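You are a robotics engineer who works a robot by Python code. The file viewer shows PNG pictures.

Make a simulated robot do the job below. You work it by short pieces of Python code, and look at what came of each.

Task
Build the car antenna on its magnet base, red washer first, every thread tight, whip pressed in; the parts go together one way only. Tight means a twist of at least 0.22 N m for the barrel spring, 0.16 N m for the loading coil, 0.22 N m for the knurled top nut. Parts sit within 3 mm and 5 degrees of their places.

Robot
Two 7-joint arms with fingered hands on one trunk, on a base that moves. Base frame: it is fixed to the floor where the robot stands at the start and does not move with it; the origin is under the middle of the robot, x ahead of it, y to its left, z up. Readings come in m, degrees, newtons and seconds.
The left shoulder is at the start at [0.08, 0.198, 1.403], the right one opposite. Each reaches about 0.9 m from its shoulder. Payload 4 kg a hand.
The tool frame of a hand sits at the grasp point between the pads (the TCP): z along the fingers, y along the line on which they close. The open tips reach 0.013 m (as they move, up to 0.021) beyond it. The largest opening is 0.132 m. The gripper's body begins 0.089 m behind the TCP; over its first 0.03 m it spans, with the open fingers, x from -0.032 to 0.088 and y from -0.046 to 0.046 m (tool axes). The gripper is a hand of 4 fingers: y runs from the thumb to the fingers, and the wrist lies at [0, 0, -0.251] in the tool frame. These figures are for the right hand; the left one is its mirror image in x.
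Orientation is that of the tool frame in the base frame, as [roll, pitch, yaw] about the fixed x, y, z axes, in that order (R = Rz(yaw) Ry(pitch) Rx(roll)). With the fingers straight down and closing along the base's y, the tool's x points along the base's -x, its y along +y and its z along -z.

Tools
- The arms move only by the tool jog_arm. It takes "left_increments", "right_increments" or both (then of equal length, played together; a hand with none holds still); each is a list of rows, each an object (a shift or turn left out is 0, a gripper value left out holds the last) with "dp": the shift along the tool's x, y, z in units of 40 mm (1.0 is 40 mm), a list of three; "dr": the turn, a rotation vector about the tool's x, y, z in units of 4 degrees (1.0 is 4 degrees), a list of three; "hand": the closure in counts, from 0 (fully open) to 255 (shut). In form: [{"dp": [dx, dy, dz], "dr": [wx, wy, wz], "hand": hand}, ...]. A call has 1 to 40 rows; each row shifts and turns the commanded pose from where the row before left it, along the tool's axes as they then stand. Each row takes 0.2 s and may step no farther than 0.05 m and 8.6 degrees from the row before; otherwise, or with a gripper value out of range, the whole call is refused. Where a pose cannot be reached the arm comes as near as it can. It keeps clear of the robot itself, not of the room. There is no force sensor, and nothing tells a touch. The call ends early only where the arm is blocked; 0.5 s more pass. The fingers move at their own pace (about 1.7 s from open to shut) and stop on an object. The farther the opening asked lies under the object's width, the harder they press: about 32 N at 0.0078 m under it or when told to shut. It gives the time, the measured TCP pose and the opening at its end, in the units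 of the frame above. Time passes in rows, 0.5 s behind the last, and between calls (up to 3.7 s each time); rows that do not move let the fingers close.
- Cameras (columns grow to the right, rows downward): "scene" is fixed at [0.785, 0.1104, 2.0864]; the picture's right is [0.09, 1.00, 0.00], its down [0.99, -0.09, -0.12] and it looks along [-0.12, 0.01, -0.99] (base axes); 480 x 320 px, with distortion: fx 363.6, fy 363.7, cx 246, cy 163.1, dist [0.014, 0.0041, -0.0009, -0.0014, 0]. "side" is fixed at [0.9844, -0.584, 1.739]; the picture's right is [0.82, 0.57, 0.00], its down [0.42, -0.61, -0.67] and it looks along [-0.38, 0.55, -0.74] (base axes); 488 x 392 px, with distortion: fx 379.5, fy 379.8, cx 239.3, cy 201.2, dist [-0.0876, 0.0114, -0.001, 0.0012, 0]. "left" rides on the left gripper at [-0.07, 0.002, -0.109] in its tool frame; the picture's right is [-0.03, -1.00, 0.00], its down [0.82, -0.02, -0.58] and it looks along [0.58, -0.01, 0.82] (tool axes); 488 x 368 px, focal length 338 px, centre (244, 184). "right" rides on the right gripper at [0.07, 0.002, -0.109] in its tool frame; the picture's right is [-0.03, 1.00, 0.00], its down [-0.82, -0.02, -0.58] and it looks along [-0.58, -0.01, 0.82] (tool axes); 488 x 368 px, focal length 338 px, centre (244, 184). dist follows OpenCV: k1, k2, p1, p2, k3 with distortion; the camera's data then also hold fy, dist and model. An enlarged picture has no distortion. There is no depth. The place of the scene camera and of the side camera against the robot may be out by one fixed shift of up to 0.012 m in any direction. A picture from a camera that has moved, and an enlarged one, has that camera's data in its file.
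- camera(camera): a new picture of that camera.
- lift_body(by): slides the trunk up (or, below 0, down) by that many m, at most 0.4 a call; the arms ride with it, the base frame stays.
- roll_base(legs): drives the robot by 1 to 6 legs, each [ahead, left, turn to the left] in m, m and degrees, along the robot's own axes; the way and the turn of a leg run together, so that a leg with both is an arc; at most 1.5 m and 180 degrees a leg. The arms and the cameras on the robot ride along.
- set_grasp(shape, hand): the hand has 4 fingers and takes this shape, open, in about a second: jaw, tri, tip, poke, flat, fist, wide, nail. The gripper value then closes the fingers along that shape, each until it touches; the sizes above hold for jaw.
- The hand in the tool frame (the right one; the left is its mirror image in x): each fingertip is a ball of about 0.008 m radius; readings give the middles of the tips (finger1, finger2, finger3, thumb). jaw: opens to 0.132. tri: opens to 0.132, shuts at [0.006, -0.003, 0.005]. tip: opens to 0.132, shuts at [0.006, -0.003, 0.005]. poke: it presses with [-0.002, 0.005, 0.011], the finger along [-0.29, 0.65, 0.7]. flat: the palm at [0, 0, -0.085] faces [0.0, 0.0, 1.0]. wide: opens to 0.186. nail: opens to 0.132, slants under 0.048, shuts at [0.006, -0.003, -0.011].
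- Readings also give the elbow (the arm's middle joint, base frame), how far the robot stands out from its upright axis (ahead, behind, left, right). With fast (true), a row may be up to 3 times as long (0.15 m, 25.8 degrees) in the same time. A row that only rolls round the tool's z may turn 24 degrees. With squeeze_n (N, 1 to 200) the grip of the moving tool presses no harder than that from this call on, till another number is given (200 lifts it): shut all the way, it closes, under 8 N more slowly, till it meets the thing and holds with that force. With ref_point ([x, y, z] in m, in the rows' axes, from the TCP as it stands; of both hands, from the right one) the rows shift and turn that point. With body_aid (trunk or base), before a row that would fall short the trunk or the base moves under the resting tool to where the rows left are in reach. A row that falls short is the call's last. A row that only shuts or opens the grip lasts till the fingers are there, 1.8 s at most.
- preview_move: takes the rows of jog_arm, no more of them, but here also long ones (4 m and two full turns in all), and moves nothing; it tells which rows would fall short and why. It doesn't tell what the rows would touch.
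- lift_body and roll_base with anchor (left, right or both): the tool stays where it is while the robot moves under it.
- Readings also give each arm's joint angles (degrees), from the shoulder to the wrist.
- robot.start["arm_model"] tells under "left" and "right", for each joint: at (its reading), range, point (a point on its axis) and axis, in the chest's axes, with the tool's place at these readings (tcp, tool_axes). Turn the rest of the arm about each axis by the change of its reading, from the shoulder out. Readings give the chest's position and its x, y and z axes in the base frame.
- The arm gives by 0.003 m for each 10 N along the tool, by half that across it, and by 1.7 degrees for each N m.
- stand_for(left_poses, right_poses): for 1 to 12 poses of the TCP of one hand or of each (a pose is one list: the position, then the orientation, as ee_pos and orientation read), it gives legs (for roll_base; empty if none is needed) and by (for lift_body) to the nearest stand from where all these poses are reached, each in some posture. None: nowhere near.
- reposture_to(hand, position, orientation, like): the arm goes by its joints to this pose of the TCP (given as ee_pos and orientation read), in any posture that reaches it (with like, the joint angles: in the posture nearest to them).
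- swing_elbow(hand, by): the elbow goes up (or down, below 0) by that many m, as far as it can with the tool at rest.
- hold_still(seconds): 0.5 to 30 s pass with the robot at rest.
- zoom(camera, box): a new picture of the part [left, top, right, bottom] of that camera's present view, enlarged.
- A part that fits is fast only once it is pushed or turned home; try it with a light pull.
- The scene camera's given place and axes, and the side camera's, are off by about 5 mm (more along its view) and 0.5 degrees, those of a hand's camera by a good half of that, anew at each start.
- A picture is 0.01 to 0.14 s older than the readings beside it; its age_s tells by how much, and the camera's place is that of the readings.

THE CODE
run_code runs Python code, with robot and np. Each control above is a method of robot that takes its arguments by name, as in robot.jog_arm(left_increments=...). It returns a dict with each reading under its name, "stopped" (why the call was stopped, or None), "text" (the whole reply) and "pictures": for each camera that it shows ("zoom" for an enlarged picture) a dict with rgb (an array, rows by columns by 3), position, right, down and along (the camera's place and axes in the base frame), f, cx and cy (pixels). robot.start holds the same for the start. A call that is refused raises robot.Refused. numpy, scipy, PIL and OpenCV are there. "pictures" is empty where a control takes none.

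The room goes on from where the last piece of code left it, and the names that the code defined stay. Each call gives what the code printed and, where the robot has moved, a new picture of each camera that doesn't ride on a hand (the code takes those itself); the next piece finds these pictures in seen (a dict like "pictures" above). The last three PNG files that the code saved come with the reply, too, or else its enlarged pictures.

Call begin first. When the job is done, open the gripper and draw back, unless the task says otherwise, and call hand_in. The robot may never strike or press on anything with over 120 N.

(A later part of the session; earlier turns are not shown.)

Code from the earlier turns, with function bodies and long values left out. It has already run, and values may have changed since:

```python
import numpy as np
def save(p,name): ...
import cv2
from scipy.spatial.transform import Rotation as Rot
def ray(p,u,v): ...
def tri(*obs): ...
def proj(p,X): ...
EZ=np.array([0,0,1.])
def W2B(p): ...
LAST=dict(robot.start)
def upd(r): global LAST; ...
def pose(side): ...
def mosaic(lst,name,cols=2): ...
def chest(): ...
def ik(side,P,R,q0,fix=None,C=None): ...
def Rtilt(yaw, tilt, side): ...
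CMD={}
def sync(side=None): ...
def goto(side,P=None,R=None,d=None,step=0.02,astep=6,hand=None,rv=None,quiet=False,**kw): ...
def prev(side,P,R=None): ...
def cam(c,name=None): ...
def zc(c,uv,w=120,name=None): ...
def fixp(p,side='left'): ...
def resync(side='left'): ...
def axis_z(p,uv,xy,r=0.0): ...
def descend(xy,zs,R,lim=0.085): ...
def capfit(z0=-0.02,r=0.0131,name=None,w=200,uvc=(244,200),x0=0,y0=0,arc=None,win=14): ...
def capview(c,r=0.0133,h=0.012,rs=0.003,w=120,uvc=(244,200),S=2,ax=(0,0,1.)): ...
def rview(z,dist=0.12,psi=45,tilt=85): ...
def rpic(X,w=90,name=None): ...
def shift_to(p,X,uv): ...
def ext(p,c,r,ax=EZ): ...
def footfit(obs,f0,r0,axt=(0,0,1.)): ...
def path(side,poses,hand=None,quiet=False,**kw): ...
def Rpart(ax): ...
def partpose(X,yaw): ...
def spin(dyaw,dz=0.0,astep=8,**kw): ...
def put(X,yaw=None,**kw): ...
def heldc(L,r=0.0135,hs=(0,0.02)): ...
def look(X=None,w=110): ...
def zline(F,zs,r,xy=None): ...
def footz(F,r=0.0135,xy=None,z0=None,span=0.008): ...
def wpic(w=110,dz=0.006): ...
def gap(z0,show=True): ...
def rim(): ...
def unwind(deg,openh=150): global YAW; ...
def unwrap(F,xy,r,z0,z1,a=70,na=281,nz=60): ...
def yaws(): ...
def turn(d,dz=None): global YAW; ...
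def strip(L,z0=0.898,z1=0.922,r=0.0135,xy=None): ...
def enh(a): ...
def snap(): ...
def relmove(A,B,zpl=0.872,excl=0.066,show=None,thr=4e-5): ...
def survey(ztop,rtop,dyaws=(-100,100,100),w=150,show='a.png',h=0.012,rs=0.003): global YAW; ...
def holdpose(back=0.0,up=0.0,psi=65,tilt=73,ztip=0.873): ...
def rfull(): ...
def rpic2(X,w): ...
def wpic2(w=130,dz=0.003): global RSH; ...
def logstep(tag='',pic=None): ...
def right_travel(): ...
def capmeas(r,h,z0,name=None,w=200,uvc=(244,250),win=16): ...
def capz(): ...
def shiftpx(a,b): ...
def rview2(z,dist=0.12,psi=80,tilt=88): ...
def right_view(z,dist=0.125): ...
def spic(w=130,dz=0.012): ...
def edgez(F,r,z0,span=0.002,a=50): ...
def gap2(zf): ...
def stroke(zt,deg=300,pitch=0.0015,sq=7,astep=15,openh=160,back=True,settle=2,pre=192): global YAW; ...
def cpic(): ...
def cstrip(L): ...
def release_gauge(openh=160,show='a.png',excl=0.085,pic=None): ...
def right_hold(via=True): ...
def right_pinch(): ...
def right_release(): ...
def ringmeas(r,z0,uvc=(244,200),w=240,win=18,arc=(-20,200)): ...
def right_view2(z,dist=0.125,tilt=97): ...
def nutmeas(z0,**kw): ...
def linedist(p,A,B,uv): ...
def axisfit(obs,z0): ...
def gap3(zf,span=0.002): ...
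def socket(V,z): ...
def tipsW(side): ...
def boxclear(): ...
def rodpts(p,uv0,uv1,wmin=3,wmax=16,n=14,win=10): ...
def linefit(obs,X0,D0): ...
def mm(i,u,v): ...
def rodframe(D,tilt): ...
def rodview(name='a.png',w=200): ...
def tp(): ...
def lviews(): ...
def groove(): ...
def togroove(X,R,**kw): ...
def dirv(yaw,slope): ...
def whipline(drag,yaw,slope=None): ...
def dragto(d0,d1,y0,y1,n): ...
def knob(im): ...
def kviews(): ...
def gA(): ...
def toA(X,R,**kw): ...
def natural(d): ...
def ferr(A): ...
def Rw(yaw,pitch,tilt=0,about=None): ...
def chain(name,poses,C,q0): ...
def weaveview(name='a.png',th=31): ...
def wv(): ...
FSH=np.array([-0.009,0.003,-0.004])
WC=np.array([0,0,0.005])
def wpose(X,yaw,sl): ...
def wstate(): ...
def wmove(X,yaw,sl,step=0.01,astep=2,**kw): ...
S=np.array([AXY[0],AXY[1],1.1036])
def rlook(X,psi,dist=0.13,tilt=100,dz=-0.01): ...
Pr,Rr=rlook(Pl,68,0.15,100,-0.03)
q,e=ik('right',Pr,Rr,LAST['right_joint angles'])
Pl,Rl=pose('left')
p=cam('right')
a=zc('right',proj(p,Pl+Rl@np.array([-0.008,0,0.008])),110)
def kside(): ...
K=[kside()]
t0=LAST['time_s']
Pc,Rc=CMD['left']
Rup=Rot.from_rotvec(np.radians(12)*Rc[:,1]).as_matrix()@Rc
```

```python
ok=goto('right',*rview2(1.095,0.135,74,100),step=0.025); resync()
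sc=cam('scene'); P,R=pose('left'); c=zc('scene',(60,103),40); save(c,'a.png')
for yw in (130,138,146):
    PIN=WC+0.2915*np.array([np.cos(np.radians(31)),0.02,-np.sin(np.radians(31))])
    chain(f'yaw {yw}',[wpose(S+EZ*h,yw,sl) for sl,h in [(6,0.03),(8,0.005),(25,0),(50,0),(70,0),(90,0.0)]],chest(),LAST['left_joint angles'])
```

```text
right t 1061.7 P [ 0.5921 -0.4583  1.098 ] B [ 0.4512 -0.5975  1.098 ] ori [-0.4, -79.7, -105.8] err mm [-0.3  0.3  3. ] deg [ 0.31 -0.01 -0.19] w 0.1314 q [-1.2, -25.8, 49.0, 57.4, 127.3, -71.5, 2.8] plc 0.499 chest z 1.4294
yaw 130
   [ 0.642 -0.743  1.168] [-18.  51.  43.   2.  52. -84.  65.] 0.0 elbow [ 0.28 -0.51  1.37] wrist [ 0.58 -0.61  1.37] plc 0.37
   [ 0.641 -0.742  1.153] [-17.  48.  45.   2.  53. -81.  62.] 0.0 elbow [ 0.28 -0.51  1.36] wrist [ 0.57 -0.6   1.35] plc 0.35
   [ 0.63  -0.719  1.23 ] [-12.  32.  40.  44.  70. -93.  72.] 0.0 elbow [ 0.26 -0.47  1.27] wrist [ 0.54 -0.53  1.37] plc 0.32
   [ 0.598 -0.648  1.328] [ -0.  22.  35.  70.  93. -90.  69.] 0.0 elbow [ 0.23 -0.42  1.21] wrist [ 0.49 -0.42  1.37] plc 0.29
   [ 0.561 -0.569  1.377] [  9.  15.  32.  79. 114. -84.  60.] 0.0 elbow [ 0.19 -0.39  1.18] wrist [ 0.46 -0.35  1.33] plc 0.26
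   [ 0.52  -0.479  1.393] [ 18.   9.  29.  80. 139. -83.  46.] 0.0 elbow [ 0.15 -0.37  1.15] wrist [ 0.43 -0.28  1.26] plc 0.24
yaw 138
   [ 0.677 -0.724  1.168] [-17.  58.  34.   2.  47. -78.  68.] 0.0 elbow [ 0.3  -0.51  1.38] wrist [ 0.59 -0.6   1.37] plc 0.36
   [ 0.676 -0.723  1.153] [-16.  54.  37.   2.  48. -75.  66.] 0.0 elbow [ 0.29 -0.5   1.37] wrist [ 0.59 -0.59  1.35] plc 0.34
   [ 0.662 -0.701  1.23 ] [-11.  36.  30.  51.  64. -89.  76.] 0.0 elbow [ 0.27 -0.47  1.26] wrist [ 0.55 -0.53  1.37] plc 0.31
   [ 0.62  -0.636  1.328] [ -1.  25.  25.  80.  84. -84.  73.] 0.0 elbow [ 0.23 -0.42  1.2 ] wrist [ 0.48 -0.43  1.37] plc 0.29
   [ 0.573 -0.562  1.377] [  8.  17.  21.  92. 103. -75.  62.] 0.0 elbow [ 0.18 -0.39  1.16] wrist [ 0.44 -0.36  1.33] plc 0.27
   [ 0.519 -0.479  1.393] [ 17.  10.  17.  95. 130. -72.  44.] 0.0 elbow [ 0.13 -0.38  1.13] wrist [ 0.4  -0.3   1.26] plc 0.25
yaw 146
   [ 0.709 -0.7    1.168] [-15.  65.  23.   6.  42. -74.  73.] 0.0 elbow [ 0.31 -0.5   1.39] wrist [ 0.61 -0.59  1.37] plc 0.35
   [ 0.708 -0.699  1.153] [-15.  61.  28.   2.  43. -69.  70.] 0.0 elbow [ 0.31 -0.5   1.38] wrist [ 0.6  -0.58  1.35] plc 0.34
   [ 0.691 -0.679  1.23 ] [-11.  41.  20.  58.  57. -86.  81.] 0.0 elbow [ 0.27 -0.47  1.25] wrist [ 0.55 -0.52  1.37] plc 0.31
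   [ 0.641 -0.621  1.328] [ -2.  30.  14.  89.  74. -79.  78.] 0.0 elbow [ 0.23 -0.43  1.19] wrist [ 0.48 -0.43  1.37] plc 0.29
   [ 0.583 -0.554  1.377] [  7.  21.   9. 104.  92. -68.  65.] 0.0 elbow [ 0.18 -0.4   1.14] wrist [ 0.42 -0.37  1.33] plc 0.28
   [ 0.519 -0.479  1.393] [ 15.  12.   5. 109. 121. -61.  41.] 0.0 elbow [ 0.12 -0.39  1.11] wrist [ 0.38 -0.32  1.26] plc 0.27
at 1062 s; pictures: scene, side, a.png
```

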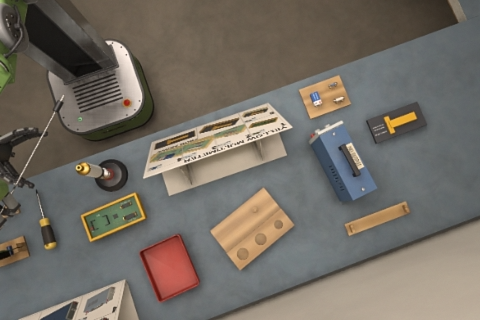

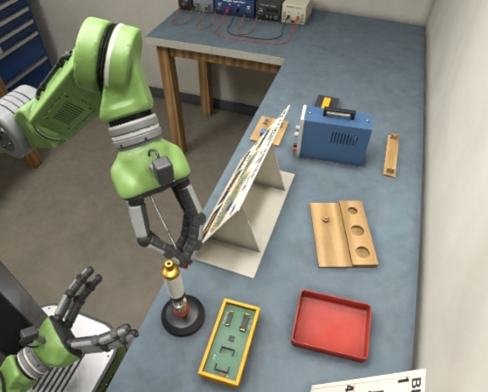

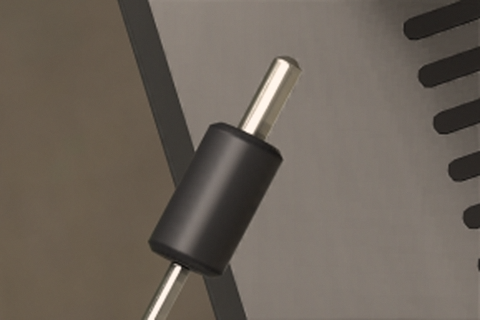

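```python
o,d=ray(c,288,62); o=o+FSH; cc=P+R@WC
b=np.dot(o-cc,d); disc=b*b-(np.dot(o-cc,o-cc)-0.2915**2); X=o+d*(-b+np.sqrt(disc)); print(R.T@(X-P),R.T@(o+d*(-b-np.sqrt(disc))-P))
PINc=R.T@(X-P); PIN=WC+0.2915*np.array([np.cos(np.radians(30.5)),0.0,-np.sin(np.radians(30.5))]); PIN[1]=PINc[1]
print(PIN,wstate())
YW=142
X0,y0,s0=wstate()
ok=wmove(S+EZ*0.10+dirv(YW,0)*0.02,YW,6,step=0.012,astep=1.5)
ok=ok and wmove(S+EZ*0.03,YW,7,step=0.008)
def sviews(w=70,h=0.008):
    p=cam('right'); a=zc('right',proj(p,S+EZ*h),w); sc=cam('scene'); b=zc('scene',proj(sc,S-FSH+EZ*h),36); return a,b
a,b=sviews(110,0.015); mosaic([a['rgb'],b['rgb'],wv()['rgb']],'a.png',cols=3); print(tp())
```

```text
[ 0.263  -0.0008 -0.1207] [ 0.1964  0.0602 -0.2018]
[ 0.2512 -0.0008 -0.1429] (array([ 0.4914, -0.2704,  1.312 ]), np.float64(154.50321503315155), np.float64(2.4705175886501993))
left t 1065.6 P [ 0.8403 -0.493   1.2392] B [ 0.6816 -0.6961  1.2392] ori [-179.9, 36.5, 141.5] err mm [0.3 0.2 1.1] deg [-0.08  0.06 -0.4 ] w 0.0 q [-14.6, 57.3, 28.9, 25.2, 52.4, -98.5, 83.9] plc 0.377 chest z 1.4316
left t 1068.1 P [ 0.8559 -0.5067  1.1739] B [ 0.6931 -0.7134  1.1739] ori [-179.8, 37.5, 141.9] err mm [ 0.7 -1.6  0.8] deg [-0.14  0.11 -0.06] w 0.0 q [-15.6, 59.3, 18.0, 25.6, 48.2, -86.6, 76.8] plc 0.347 chest z 1.4297
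(0.0, [[4.0, 6.2], [4.0, 4.3], [-2.9, 5.8], [-4.4, 5.0]])
at 1068 s; pictures: scene, side, a.png
```

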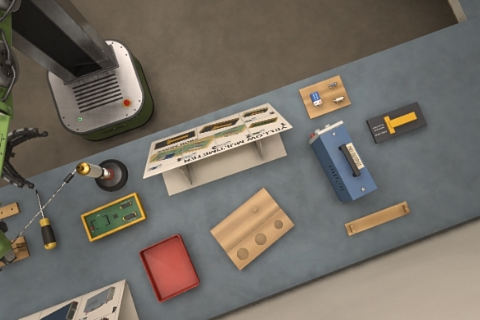

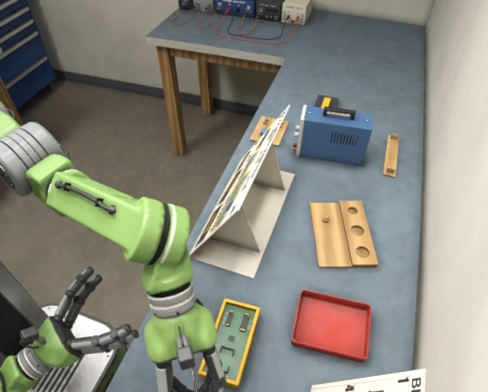

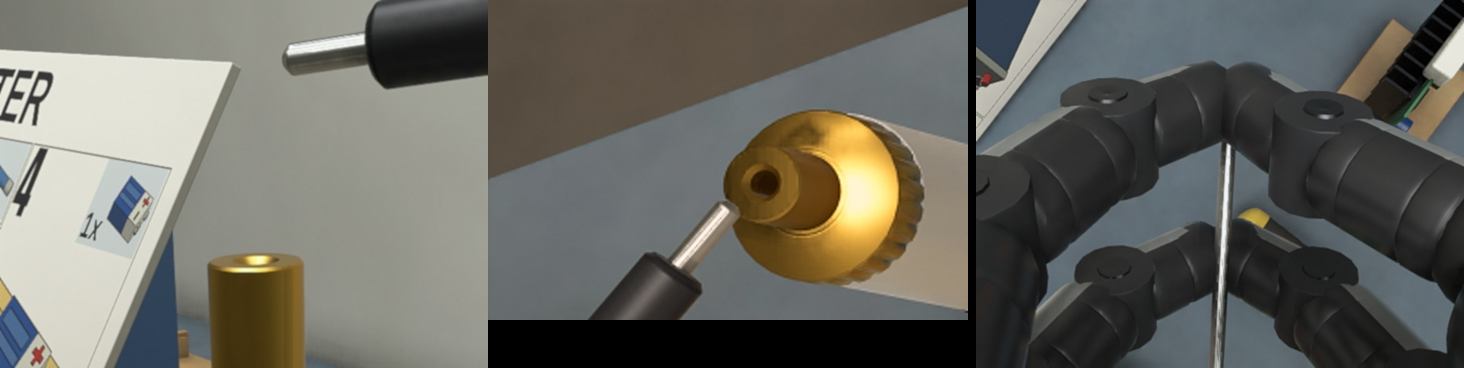

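```python
def anchored(p,uv,X):
    o,d=ray(p,*uv); q=dict(p); q['position']=p['position']+((X-o)-d*np.dot(X-o,d)); return q
def relpin(a,sa,pa,b,sb,pb):
    X,res=tri((anchored(a,sa,S),*pa),(anchored(b,sb,S),*pb)); h=dirv(YW,0); d=X-S
    print('pin end: along, right, up mm',np.round([np.dot(d,h)*1000,np.dot(d,np.cross(h,EZ))*1000,d[2]*1000],2),res); return X
X=relpin(a,(258,260),(286,60),b,(274,182),(242,206))
Pc,Rc=CMD['left']; PIN=Rc.T@(X-Pc); print(PIN,np.linalg.norm(PIN-WC),wstate())
ok=wmove(S+EZ*0.009,YW,9,step=0.004,astep=0.6)
a,b=sviews(82,0.004); mosaic([cv2.resize(x['rgb'],None,fx=1.5,fy=1.5,interpolation=cv2.INTER_CUBIC) for x in (a,b)],'a.png',cols=2); print(tp())
```

```text
pin end: along, right, up mm [-1.96 10.63 29.88] [0.0005 0.0005]
[ 0.2497  0.0098 -0.1417] 0.289765895686472 (array([ 0.6377, -0.3217,  1.1335]), np.float64(139.8811616107393), np.float64(7.065155317132204))
left t 1069.6 P [ 0.8507 -0.5027  1.1618] B [ 0.6891 -0.7082  1.1618] ori [-179.6, 39.3, 144.1] err mm [-1.9  0.5  0. ] deg [ 0.07  0.1  -0.07] w 0.0 q [-15.3, 52.9, 21.7, 29.4, 48.1, -85.6, 78.1] plc 0.334 chest z 1.4297
(0.0, [[4.0, 6.2], [4.0, 4.3], [-2.9, 5.8], [-4.4, 5.0]])
at 1070 s; pictures: scene, side, a.png
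```

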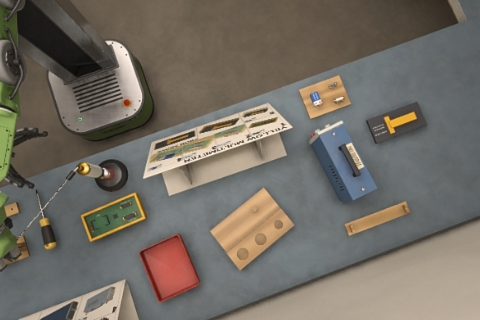

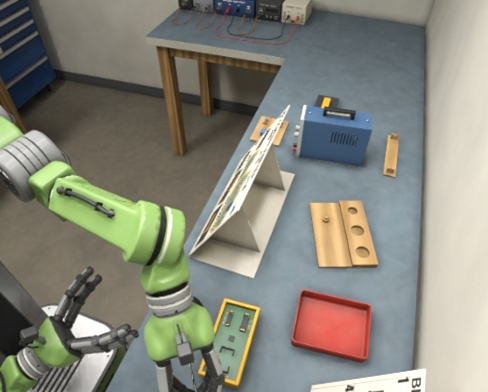

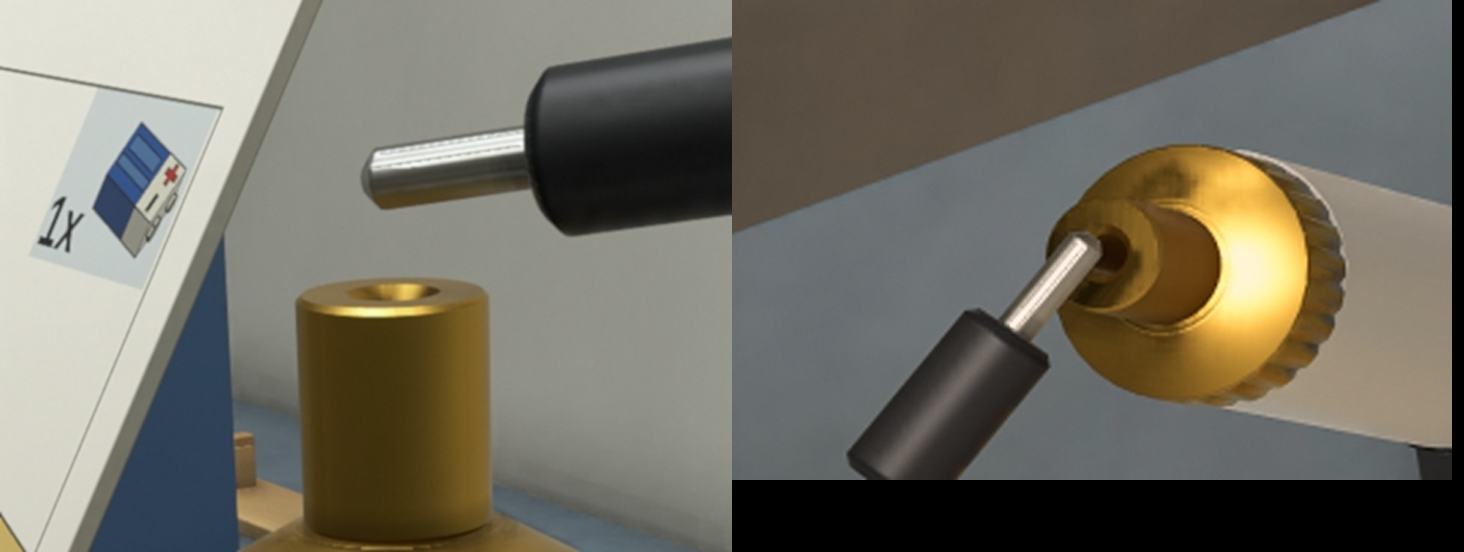

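```python
def px(u,v,i=0): return ((u-732*i+.5)/1.5-.5,(v+.5)/1.5-.5)
X=relpin(a,px(394,292),px(368,178),b,px(1104,255,1),px(1086,239,1))
Pc,Rc=CMD['left']; PIN=Rc.T@(X-Pc); print(PIN)
ok=wmove(S+EZ*0.0048,YW,20,step=0.002,astep=1.2)
def show2(a,b,*more): mosaic([cv2.resize(x['rgb'],None,fx=1.5,fy=1.5,interpolation=cv2.INTER_CUBIC) for x in (a,b)+more],'a.png',cols=2)
a,b=sviews(82,0.004); show2(a,b); print(tp())
```

```text
pin end: along, right, up mm [2.04 0.55 8.85] [0.0002 0.0002]
[ 0.2514  0.0104 -0.1429]
left t 1072.5 P [ 0.8429 -0.4964  1.2117] B [ 0.6833 -0.7     1.2117] ori [-178.8, 50.1, 144.5] err mm [ 0.3 -1.   0.3] deg [ 0.15  0.32 -0.35] w 0.0 q [-12.6, 40.8, 32.2, 40.1, 55.8, -86.5, 78.5] plc 0.324 chest z 1.4297
(0.0, [[4.0, 6.2], [4.0, 4.3], [-2.9, 5.8], [-4.4, 5.0]])
at 1073 s; pictures: scene, side, a.png
```

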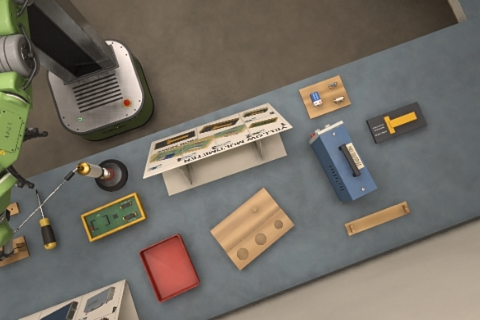

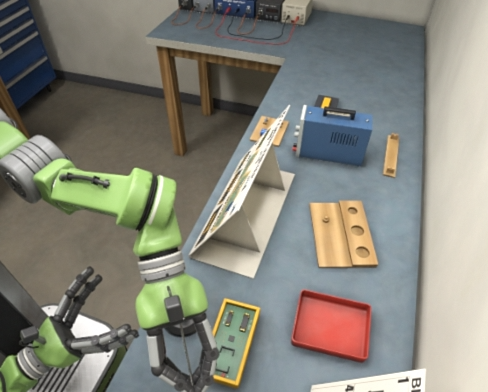

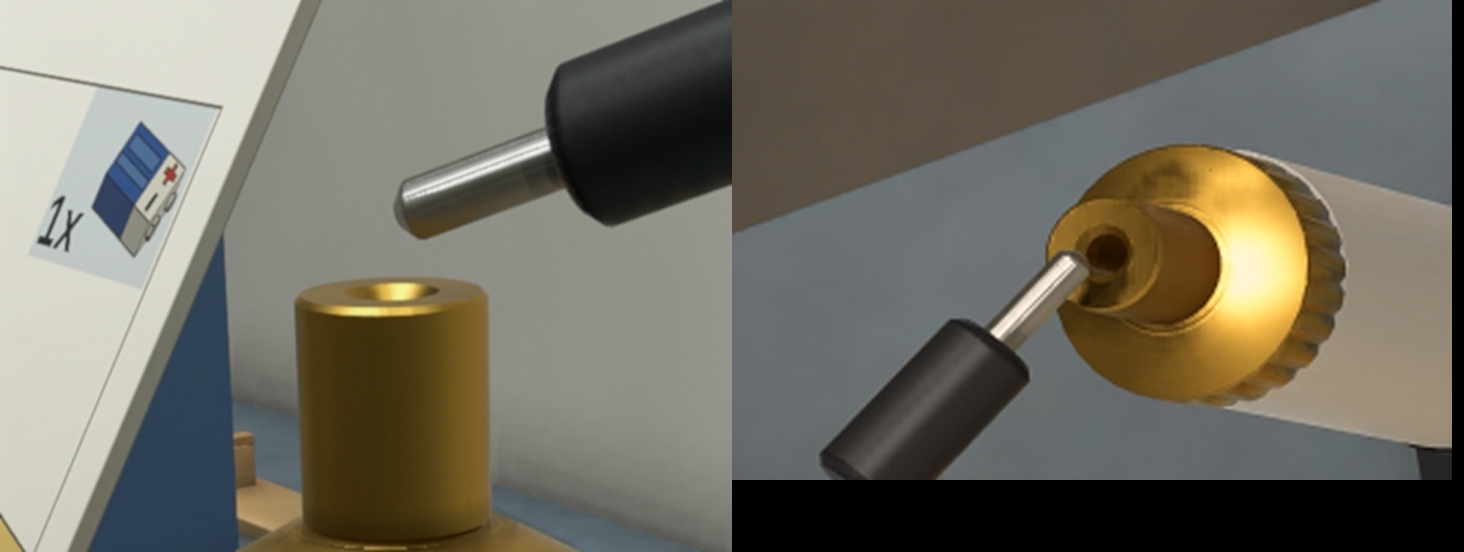

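```python
X=relpin(a,px(394,292),px(402,211),b,px(1104,255,1),px(1074,258,1))
Pc,Rc=CMD['left']; PIN=Rc.T@(X-Pc); print(PIN)
ok=wmove(S+EZ*0.004+dirv(YW,0)*0.0005,YW,24,step=0.002,astep=1.0,quiet=True)
a0,b0=sviews(82,0.004)
ok=wmove(S-EZ*0.002+dirv(YW,0)*0.001,YW,25,step=0.0015,astep=0.5)
a,b=sviews(82,0.004); show2(a0,b0,a,b); print(tp())
```

```text
pin end: along, right, up mm [-1.27 -0.36  6.47] [0.0002 0.0002]
[ 0.2493  0.01   -0.1429]
left t 1075.4 P [ 0.8322 -0.4872  1.227 ] B [ 0.6753 -0.6883  1.227 ] ori [-178.0, 55.4, 145.3] err mm [-0.5  0.4  0. ] deg [-0.09  0.39 -0.15] w 0.0 q [-10.8, 34.7, 35.9, 45.5, 59.7, -85.6, 77.6] plc 0.315 chest z 1.43
(0.0, [[4.0, 6.2], [2.9, 5.1], [-1.4, 5.0], [-4.5, 6.2]])
at 1075 s; pictures: scene, side, a.png
```

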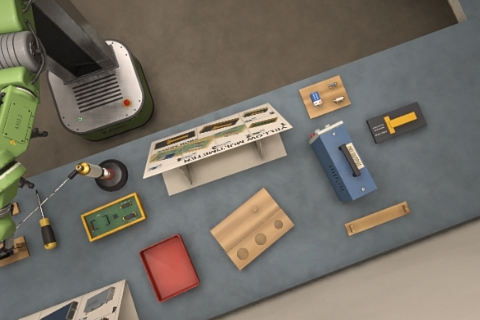

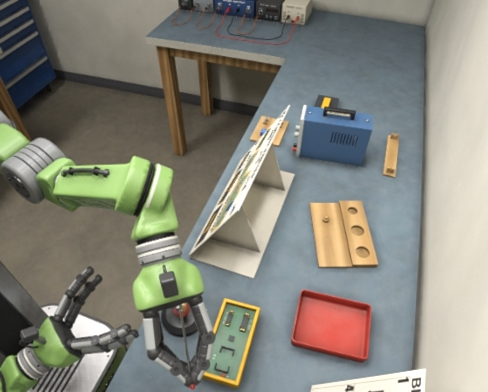

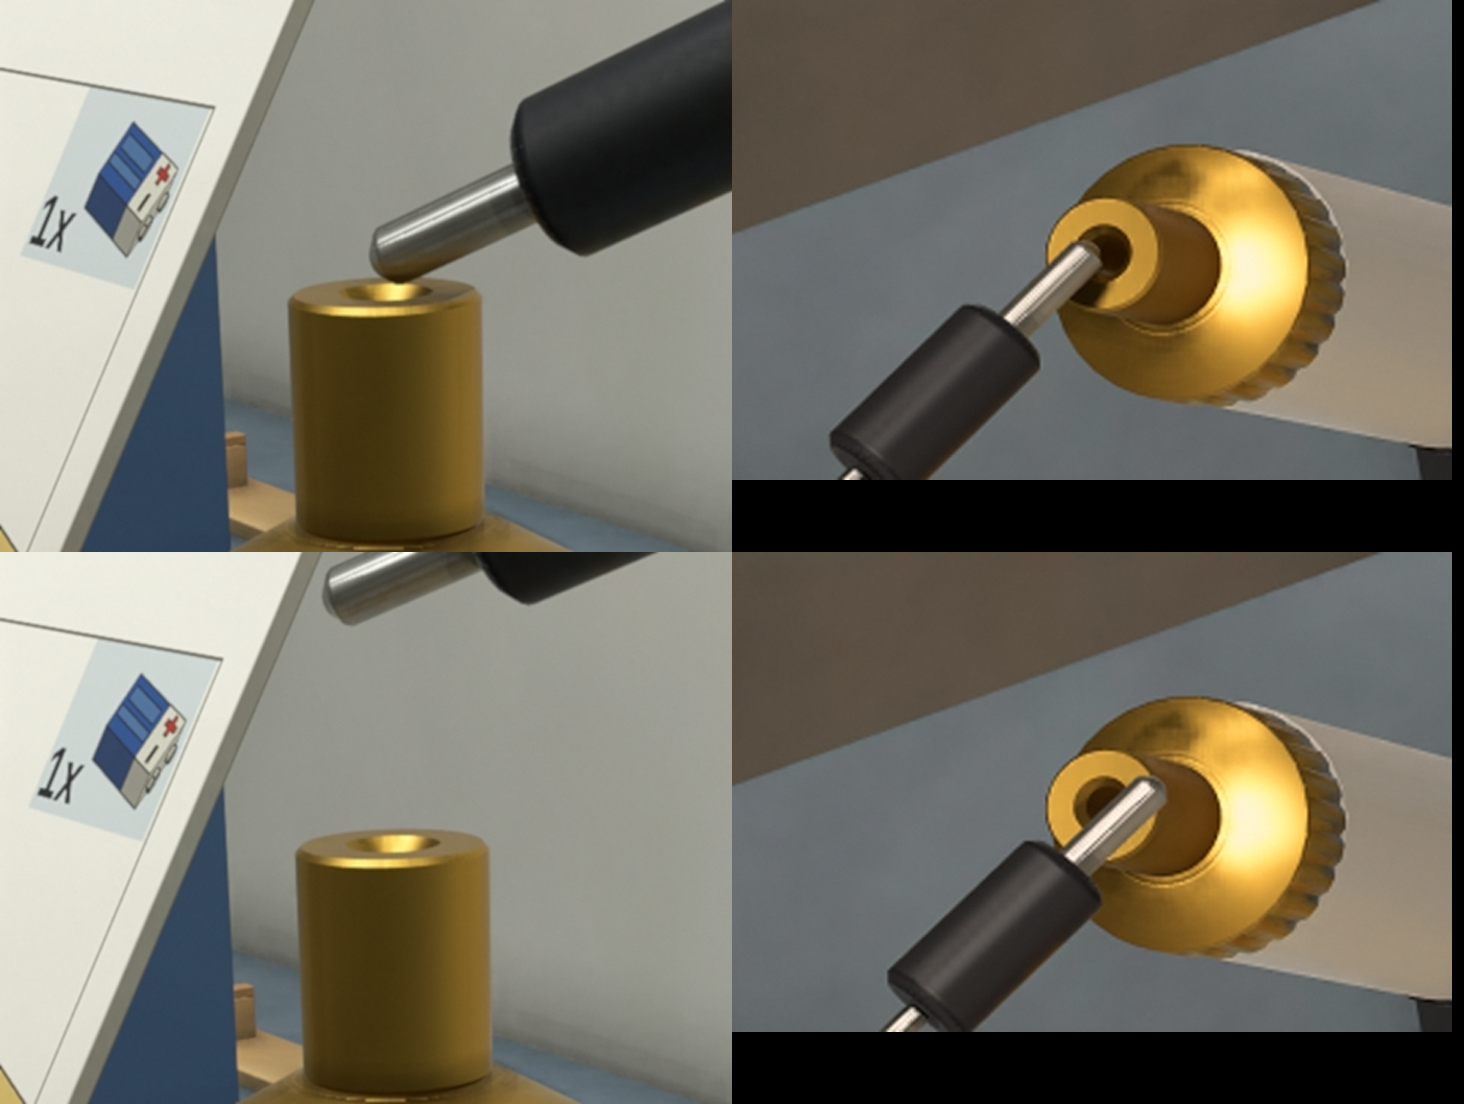

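```python
k=zc('side',(192,372),40); l=wv(); a,b=sviews(110,0.012); show2(a,b,k,l); print(tp(),LAST['left_fingertips'])
```

```text
(0.0, [[4.0, 6.2], [2.9, 5.1], [-1.4, 5.0], [-4.5, 6.2]]) [[-0.0182, 0.004, 0.0062], [0.0176, 0.0029, 0.0051], [0.0186, -0.0014, 0.005], [-0.0179, -0.0045, 0.0062]]
at 1075 s; pictures: a.png
```

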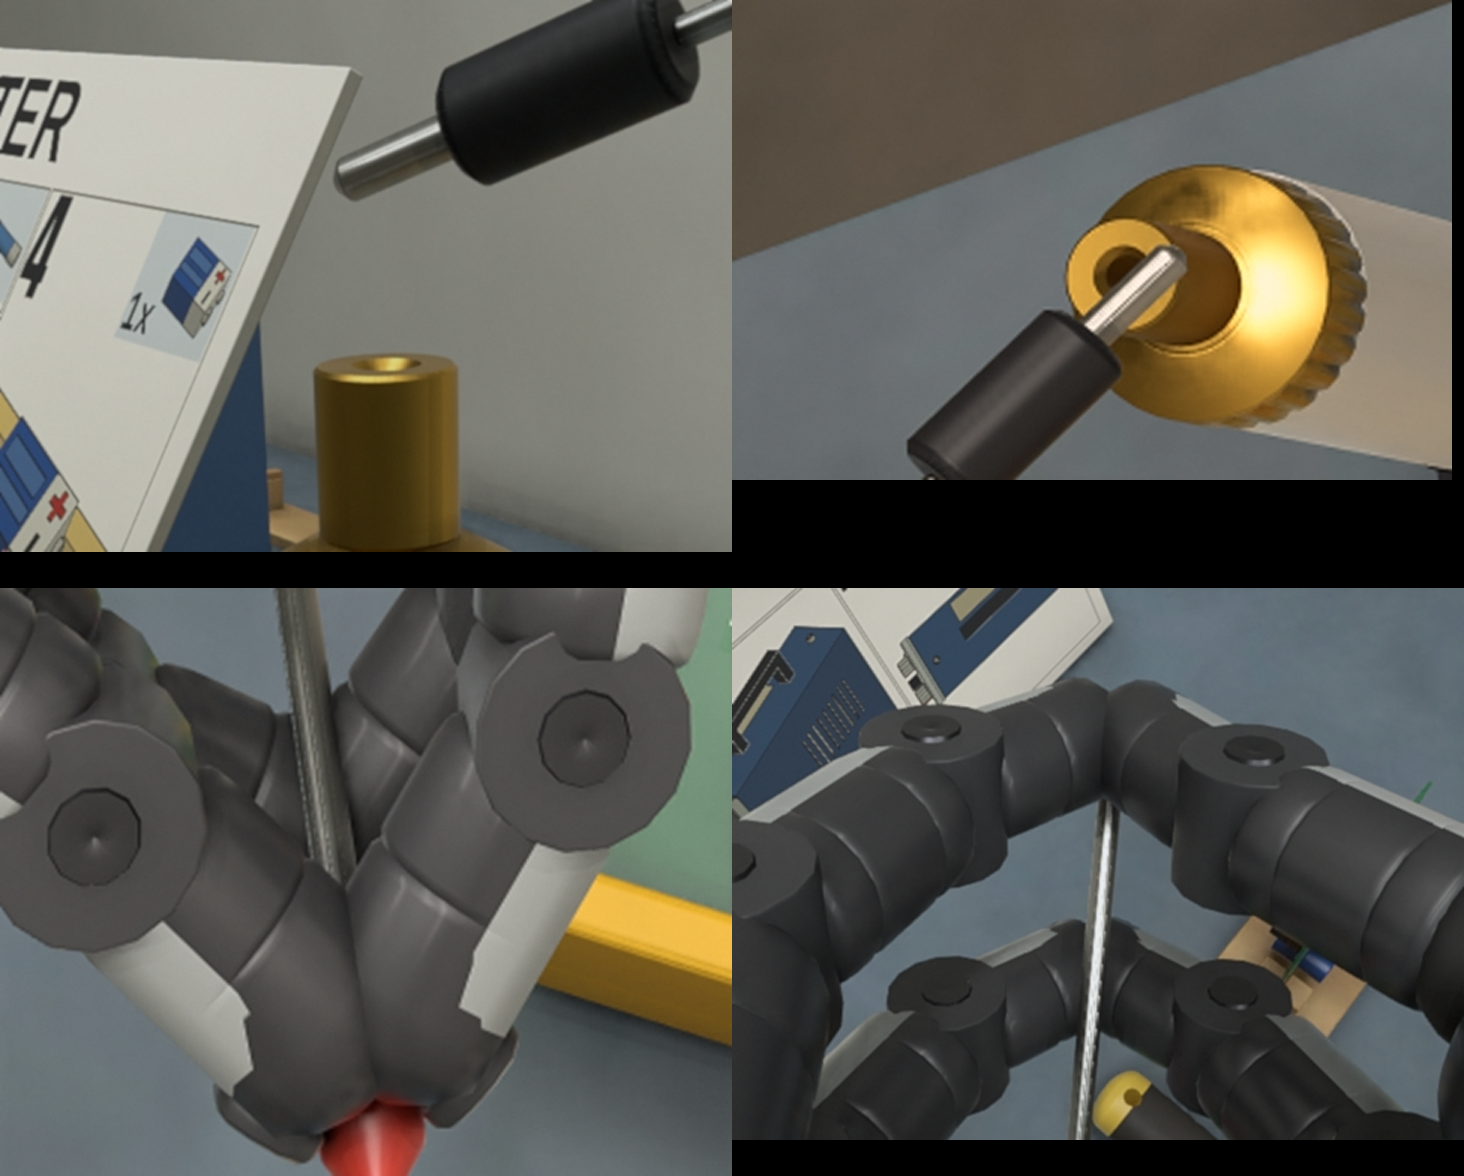

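```python
X=relpin(a,px(388,364),px(341,180),b,px(1123,275,1),px(1176,256,1))
Pc,Rc=CMD['left']; PIN=Rc.T@(X-Pc); print(PIN,np.linalg.norm(PIN-WC),wstate())
ok=wmove(S+EZ*0.012,YW,22,step=0.003,astep=0.6,quiet=True)
ok=wmove(S+EZ*0.005+dirv(YW,0)*0.0005,YW,24,step=0.002,astep=0.6)
a,b=sviews(82,0.004); show2(a,b); print(tp())
```

```text
pin end: along, right, up mm [ 9.37 12.09 17.89] [0.0006 0.0006]
[ 0.2372  0.0221 -0.1609] 0.29028405951886155 (array([ 0.6297, -0.3136,  1.1215]), np.float64(139.44781895671002), np.float64(20.716658899845033))
left t 1078.4 P [ 0.8342 -0.4896  1.2288] B [ 0.6766 -0.6912  1.2288] ori [-176.5, 58.6, 148.7] err mm [-0.5 -0.2 -0.5] deg [ 0.1   0.24 -0.28] w 0.0 q [-11.0, 31.9, 36.5, 48.0, 58.9, -81.6, 77.9] plc 0.313 chest z 1.43
(0.0, [[3.8, 7.1], [4.6, 5.4], [-2.3, 5.4], [-4.4, 6.3]])
at 1078 s; pictures: scene, side, a.png
```

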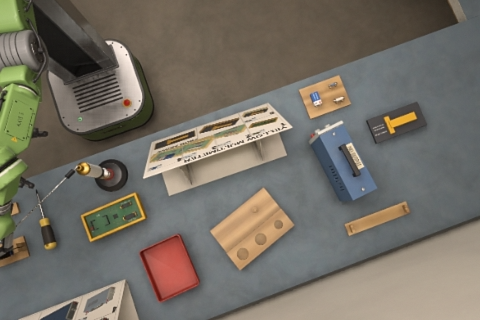

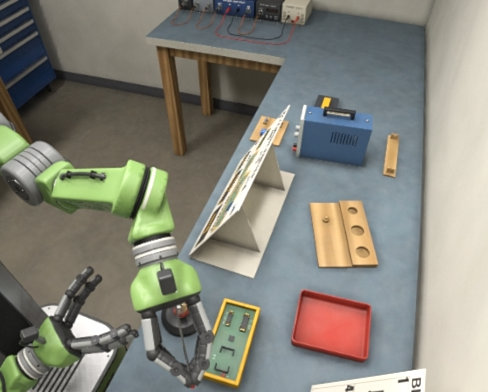

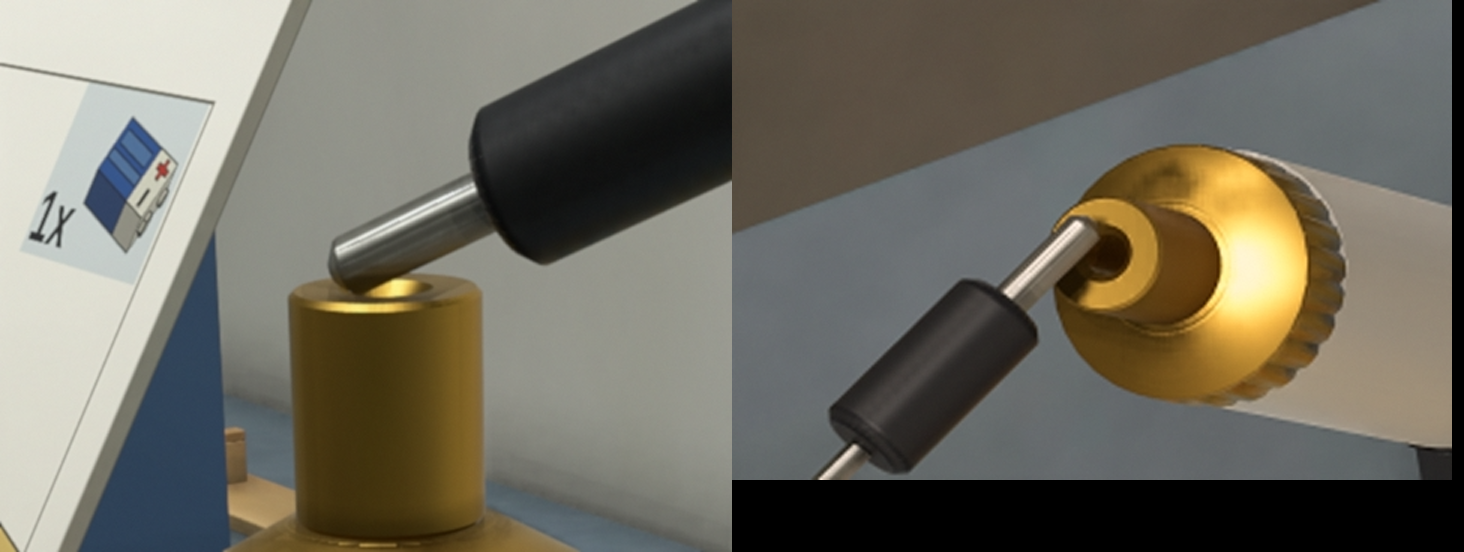

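```python
X=relpin(a,px(388,288),px(337,265),b,px(1104,255,1),px(1084,223,1))
Pm_,Rm_=pose('left'); Pc,Rc=CMD['left']; print('cmd',Rc.T@(X-Pc),np.linalg.norm(Rc.T@(X-Pc)-WC),'read',np.linalg.norm(Rm_.T@(X-Pm_)-WC))
k2=zc('side',(192,372),40); l2=wv(); show2(k,k2,l,l2)
```

```text
pin end: along, right, up mm [ 2.6  -3.89  2.33] [0.0002 0.0002]
cmd [ 0.2408  0.0184 -0.1614] 0.29332112038157065 read 0.29286766357742416
at 1078 s; pictures: a.png
```

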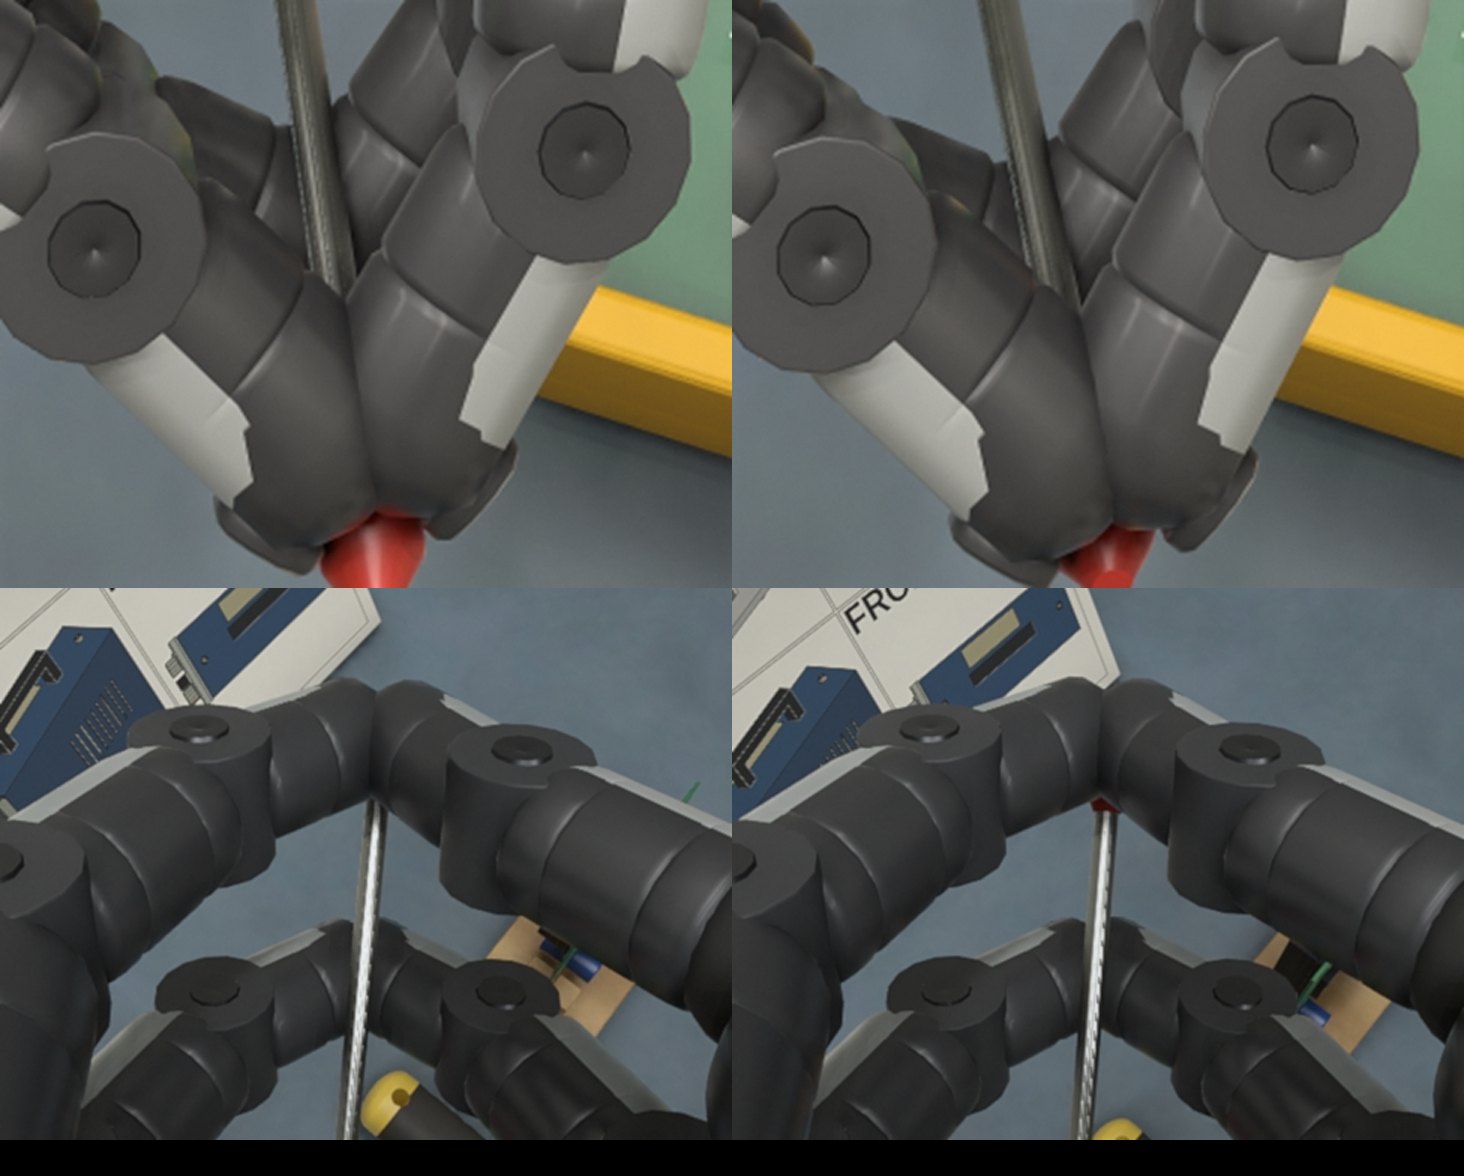

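```python
RT=np.cross(dirv(YW,0),EZ)
goto('left',d=RT*0.003,step=0.001)
a,b=sviews(82,0.004); k2=zc('side',(192,372),40); l2=wv(); show2(a,b,k2,l2); print(tp())
```

```text
left t 1079.6 P [ 0.8365 -0.4874  1.2297] B [ 0.6794 -0.6897  1.2297] ori [-176.5, 58.6, 148.7] err mm [-0.1 -0.4  0.4] deg [ 0.1   0.24 -0.28] w 0.0 q [-10.7, 32.5, 36.1, 47.5, 59.2, -81.6, 77.5] plc 0.31 chest z 1.43
(0.0, [[6.7, 6.7], [3.8, 5.2], [-2.1, 5.1], [-5.0, 6.2]])
at 1080 s; pictures: scene, side, a.png
```

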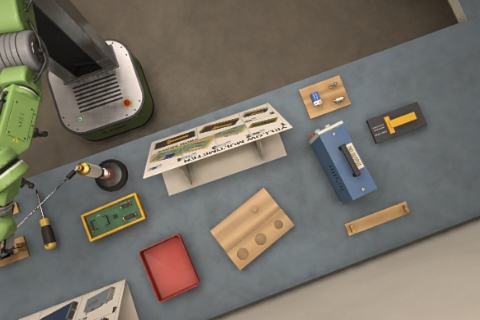

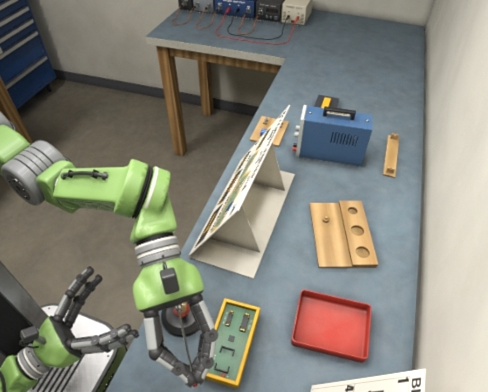

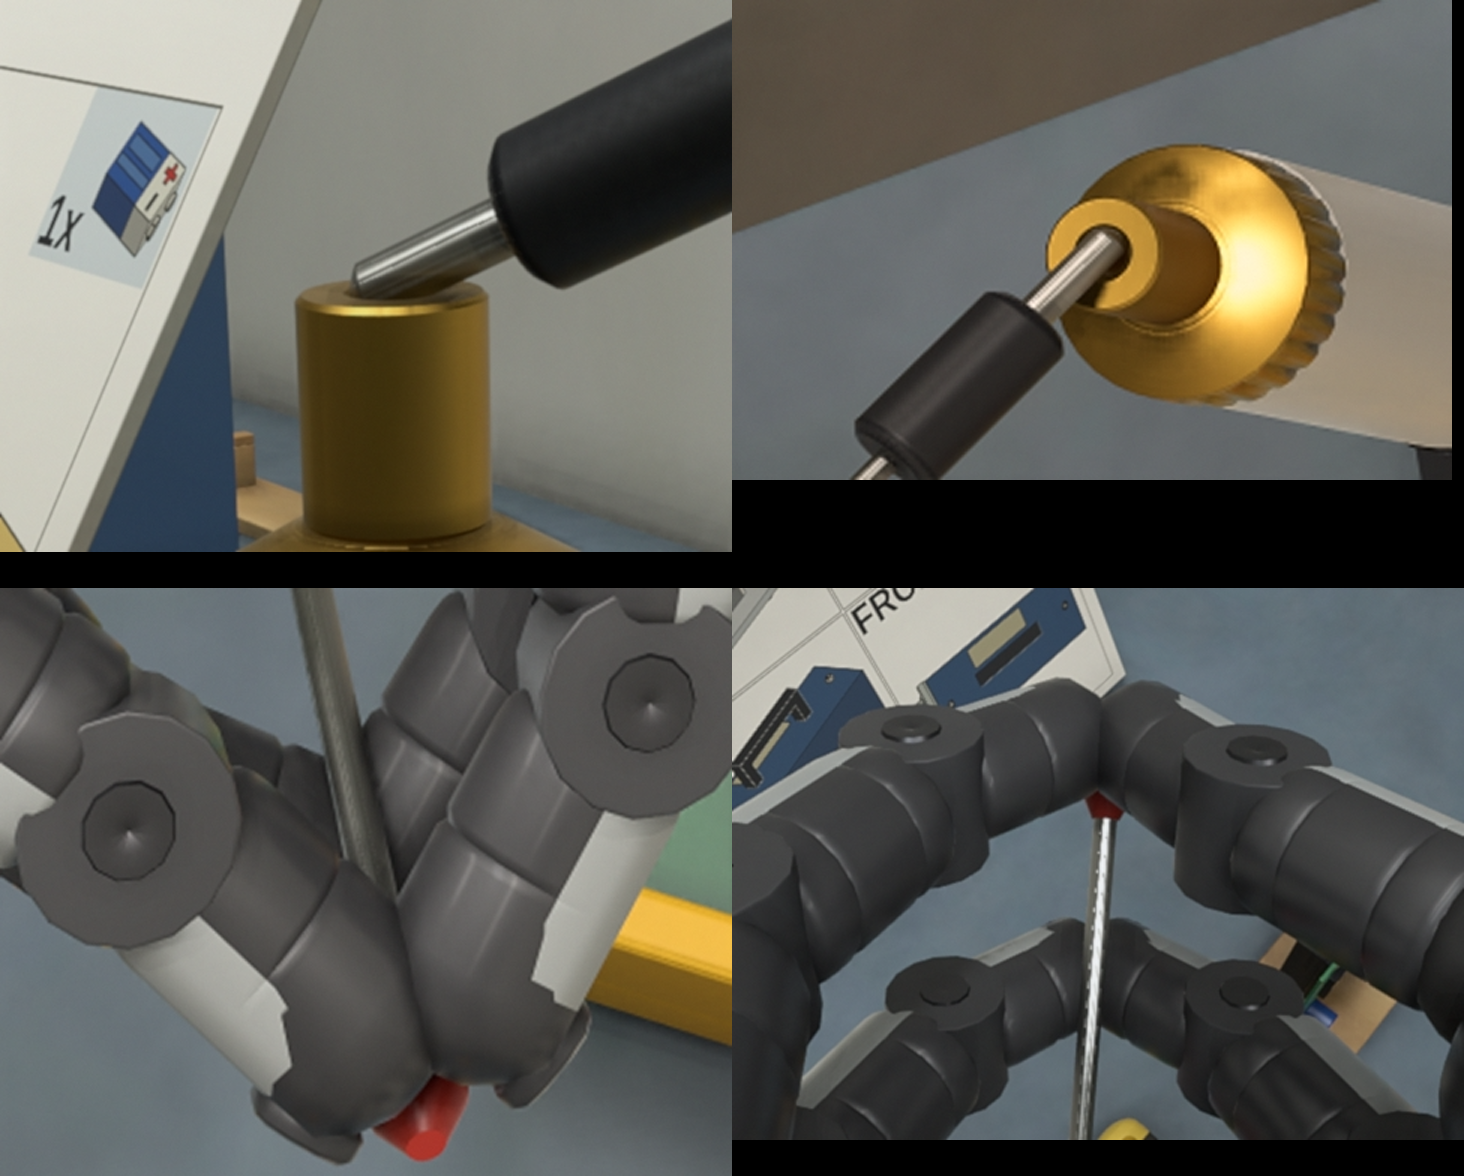

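```python
GW=np.array([0.018,0.0008,0.005-0.0128])
def lpose(sl,rho,th,yaw=None):
    yaw=YW if yaw is None else yaw
    R=Rw(yaw,sl+th); return S-dirv(yaw,sl)*rho-R@GW,R
def lstate():
    P,R=CMD['left']; v=S-(P+R@GW); rho=np.linalg.norm(v); d=v/rho; dt=R.T@d
    return np.degrees(np.arcsin(-d[2])),rho,np.degrees(np.arctan2(-dt[2],dt[0])),np.degrees(np.arctan2(d[1],d[0]))
def lmove(sl,rho,th,n,yaw=None,**kw):
    s0,r0,t0,y0=lstate(); yaw=YW if yaw is None else yaw
    P0,R0=CMD['left']; rv=Rot.from_matrix(R0@lpose(s0,r0,t0,y0)[1].T).as_rotvec(); poses=[]
    for k in np.arange(1,n+1)/n:
        s,r,t,y=s0+(sl-s0)*k,r0+(rho-r0)*k,t0+(th-t0)*k,y0+(yaw-y0)*k
        R=Rot.from_rotvec(rv*(1-k)).as_matrix()@Rw(y,s+t); poses.append((S-dirv(y,s)*r-R@GW,R))
    return path('left',poses,**kw)
print(lstate()); s0,r0,t0,y0=lstate()
chain('arc',[lpose(*x) for x in [(33,r0-0.012,42),(45,r0-0.027,41),(60,r0-0.032,39),(75,r0-0.037,37),(89,r0-0.042,36)]],chest(),LAST['left_joint angles'])
ok=lmove(s0+2,r0-0.003,41,6,yaw=y0,quiet=True)
ok=ok and lmove(34,r0-0.014,42,10)
a,b=sviews(82,0.004); l2=wv(); show2(a,b,l2); print(tp())
```

```text
(np.float64(25.049588856649557), np.float64(0.26983134680474125), np.float64(33.909366973730414), np.float64(142.49641407239773))
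arc
   [ 0.658 -0.666  1.259] [ -6.  24.  32.  62.  74. -74.  64.] 0.0 elbow [ 0.23 -0.44  1.21] wrist [ 0.51 -0.47  1.32] plc 0.27
   [ 0.629 -0.628  1.293] [ -1.  17.  30.  75.  84. -72.  60.] 0.0 elbow [ 0.2  -0.42  1.18] wrist [ 0.48 -0.43  1.31] plc 0.25
   [ 0.595 -0.582  1.329] [  5.  12.  27.  83.  99. -68.  51.] 0.0 elbow [ 0.17 -0.41  1.16] wrist [ 0.45 -0.38  1.29] plc 0.24
   [ 0.557 -0.532  1.348] [ 10.   7.  24.  88. 117. -67.  39.] 0.0 elbow [ 0.14 -0.39  1.14] wrist [ 0.42 -0.35  1.25] plc 0.23
   [ 0.521 -0.483  1.351] [ 15.   3.  22.  87. 138. -70.  26.] 0.0 elbow [ 0.11 -0.39  1.13] wrist [ 0.4  -0.32  1.21] plc 0.22
left t 1083.8 P [ 0.8072 -0.4666  1.2611] B [ 0.6566 -0.6619  1.2611] ori [-179.7, 76.0, 142.4] err mm [ 1.5  0.8 -1.1] deg [-0.06  0.04  0.11] w 0.0 q [-5.1, 21.0, 37.2, 59.7, 74.8, -73.7, 62.8] plc 0.269 chest z 1.43
(0.0, [[4.6, 6.2], [4.5, 4.7], [-4.0, 4.3], [-3.6, 6.1]])
at 1084 s; pictures: scene, side, a.png
```

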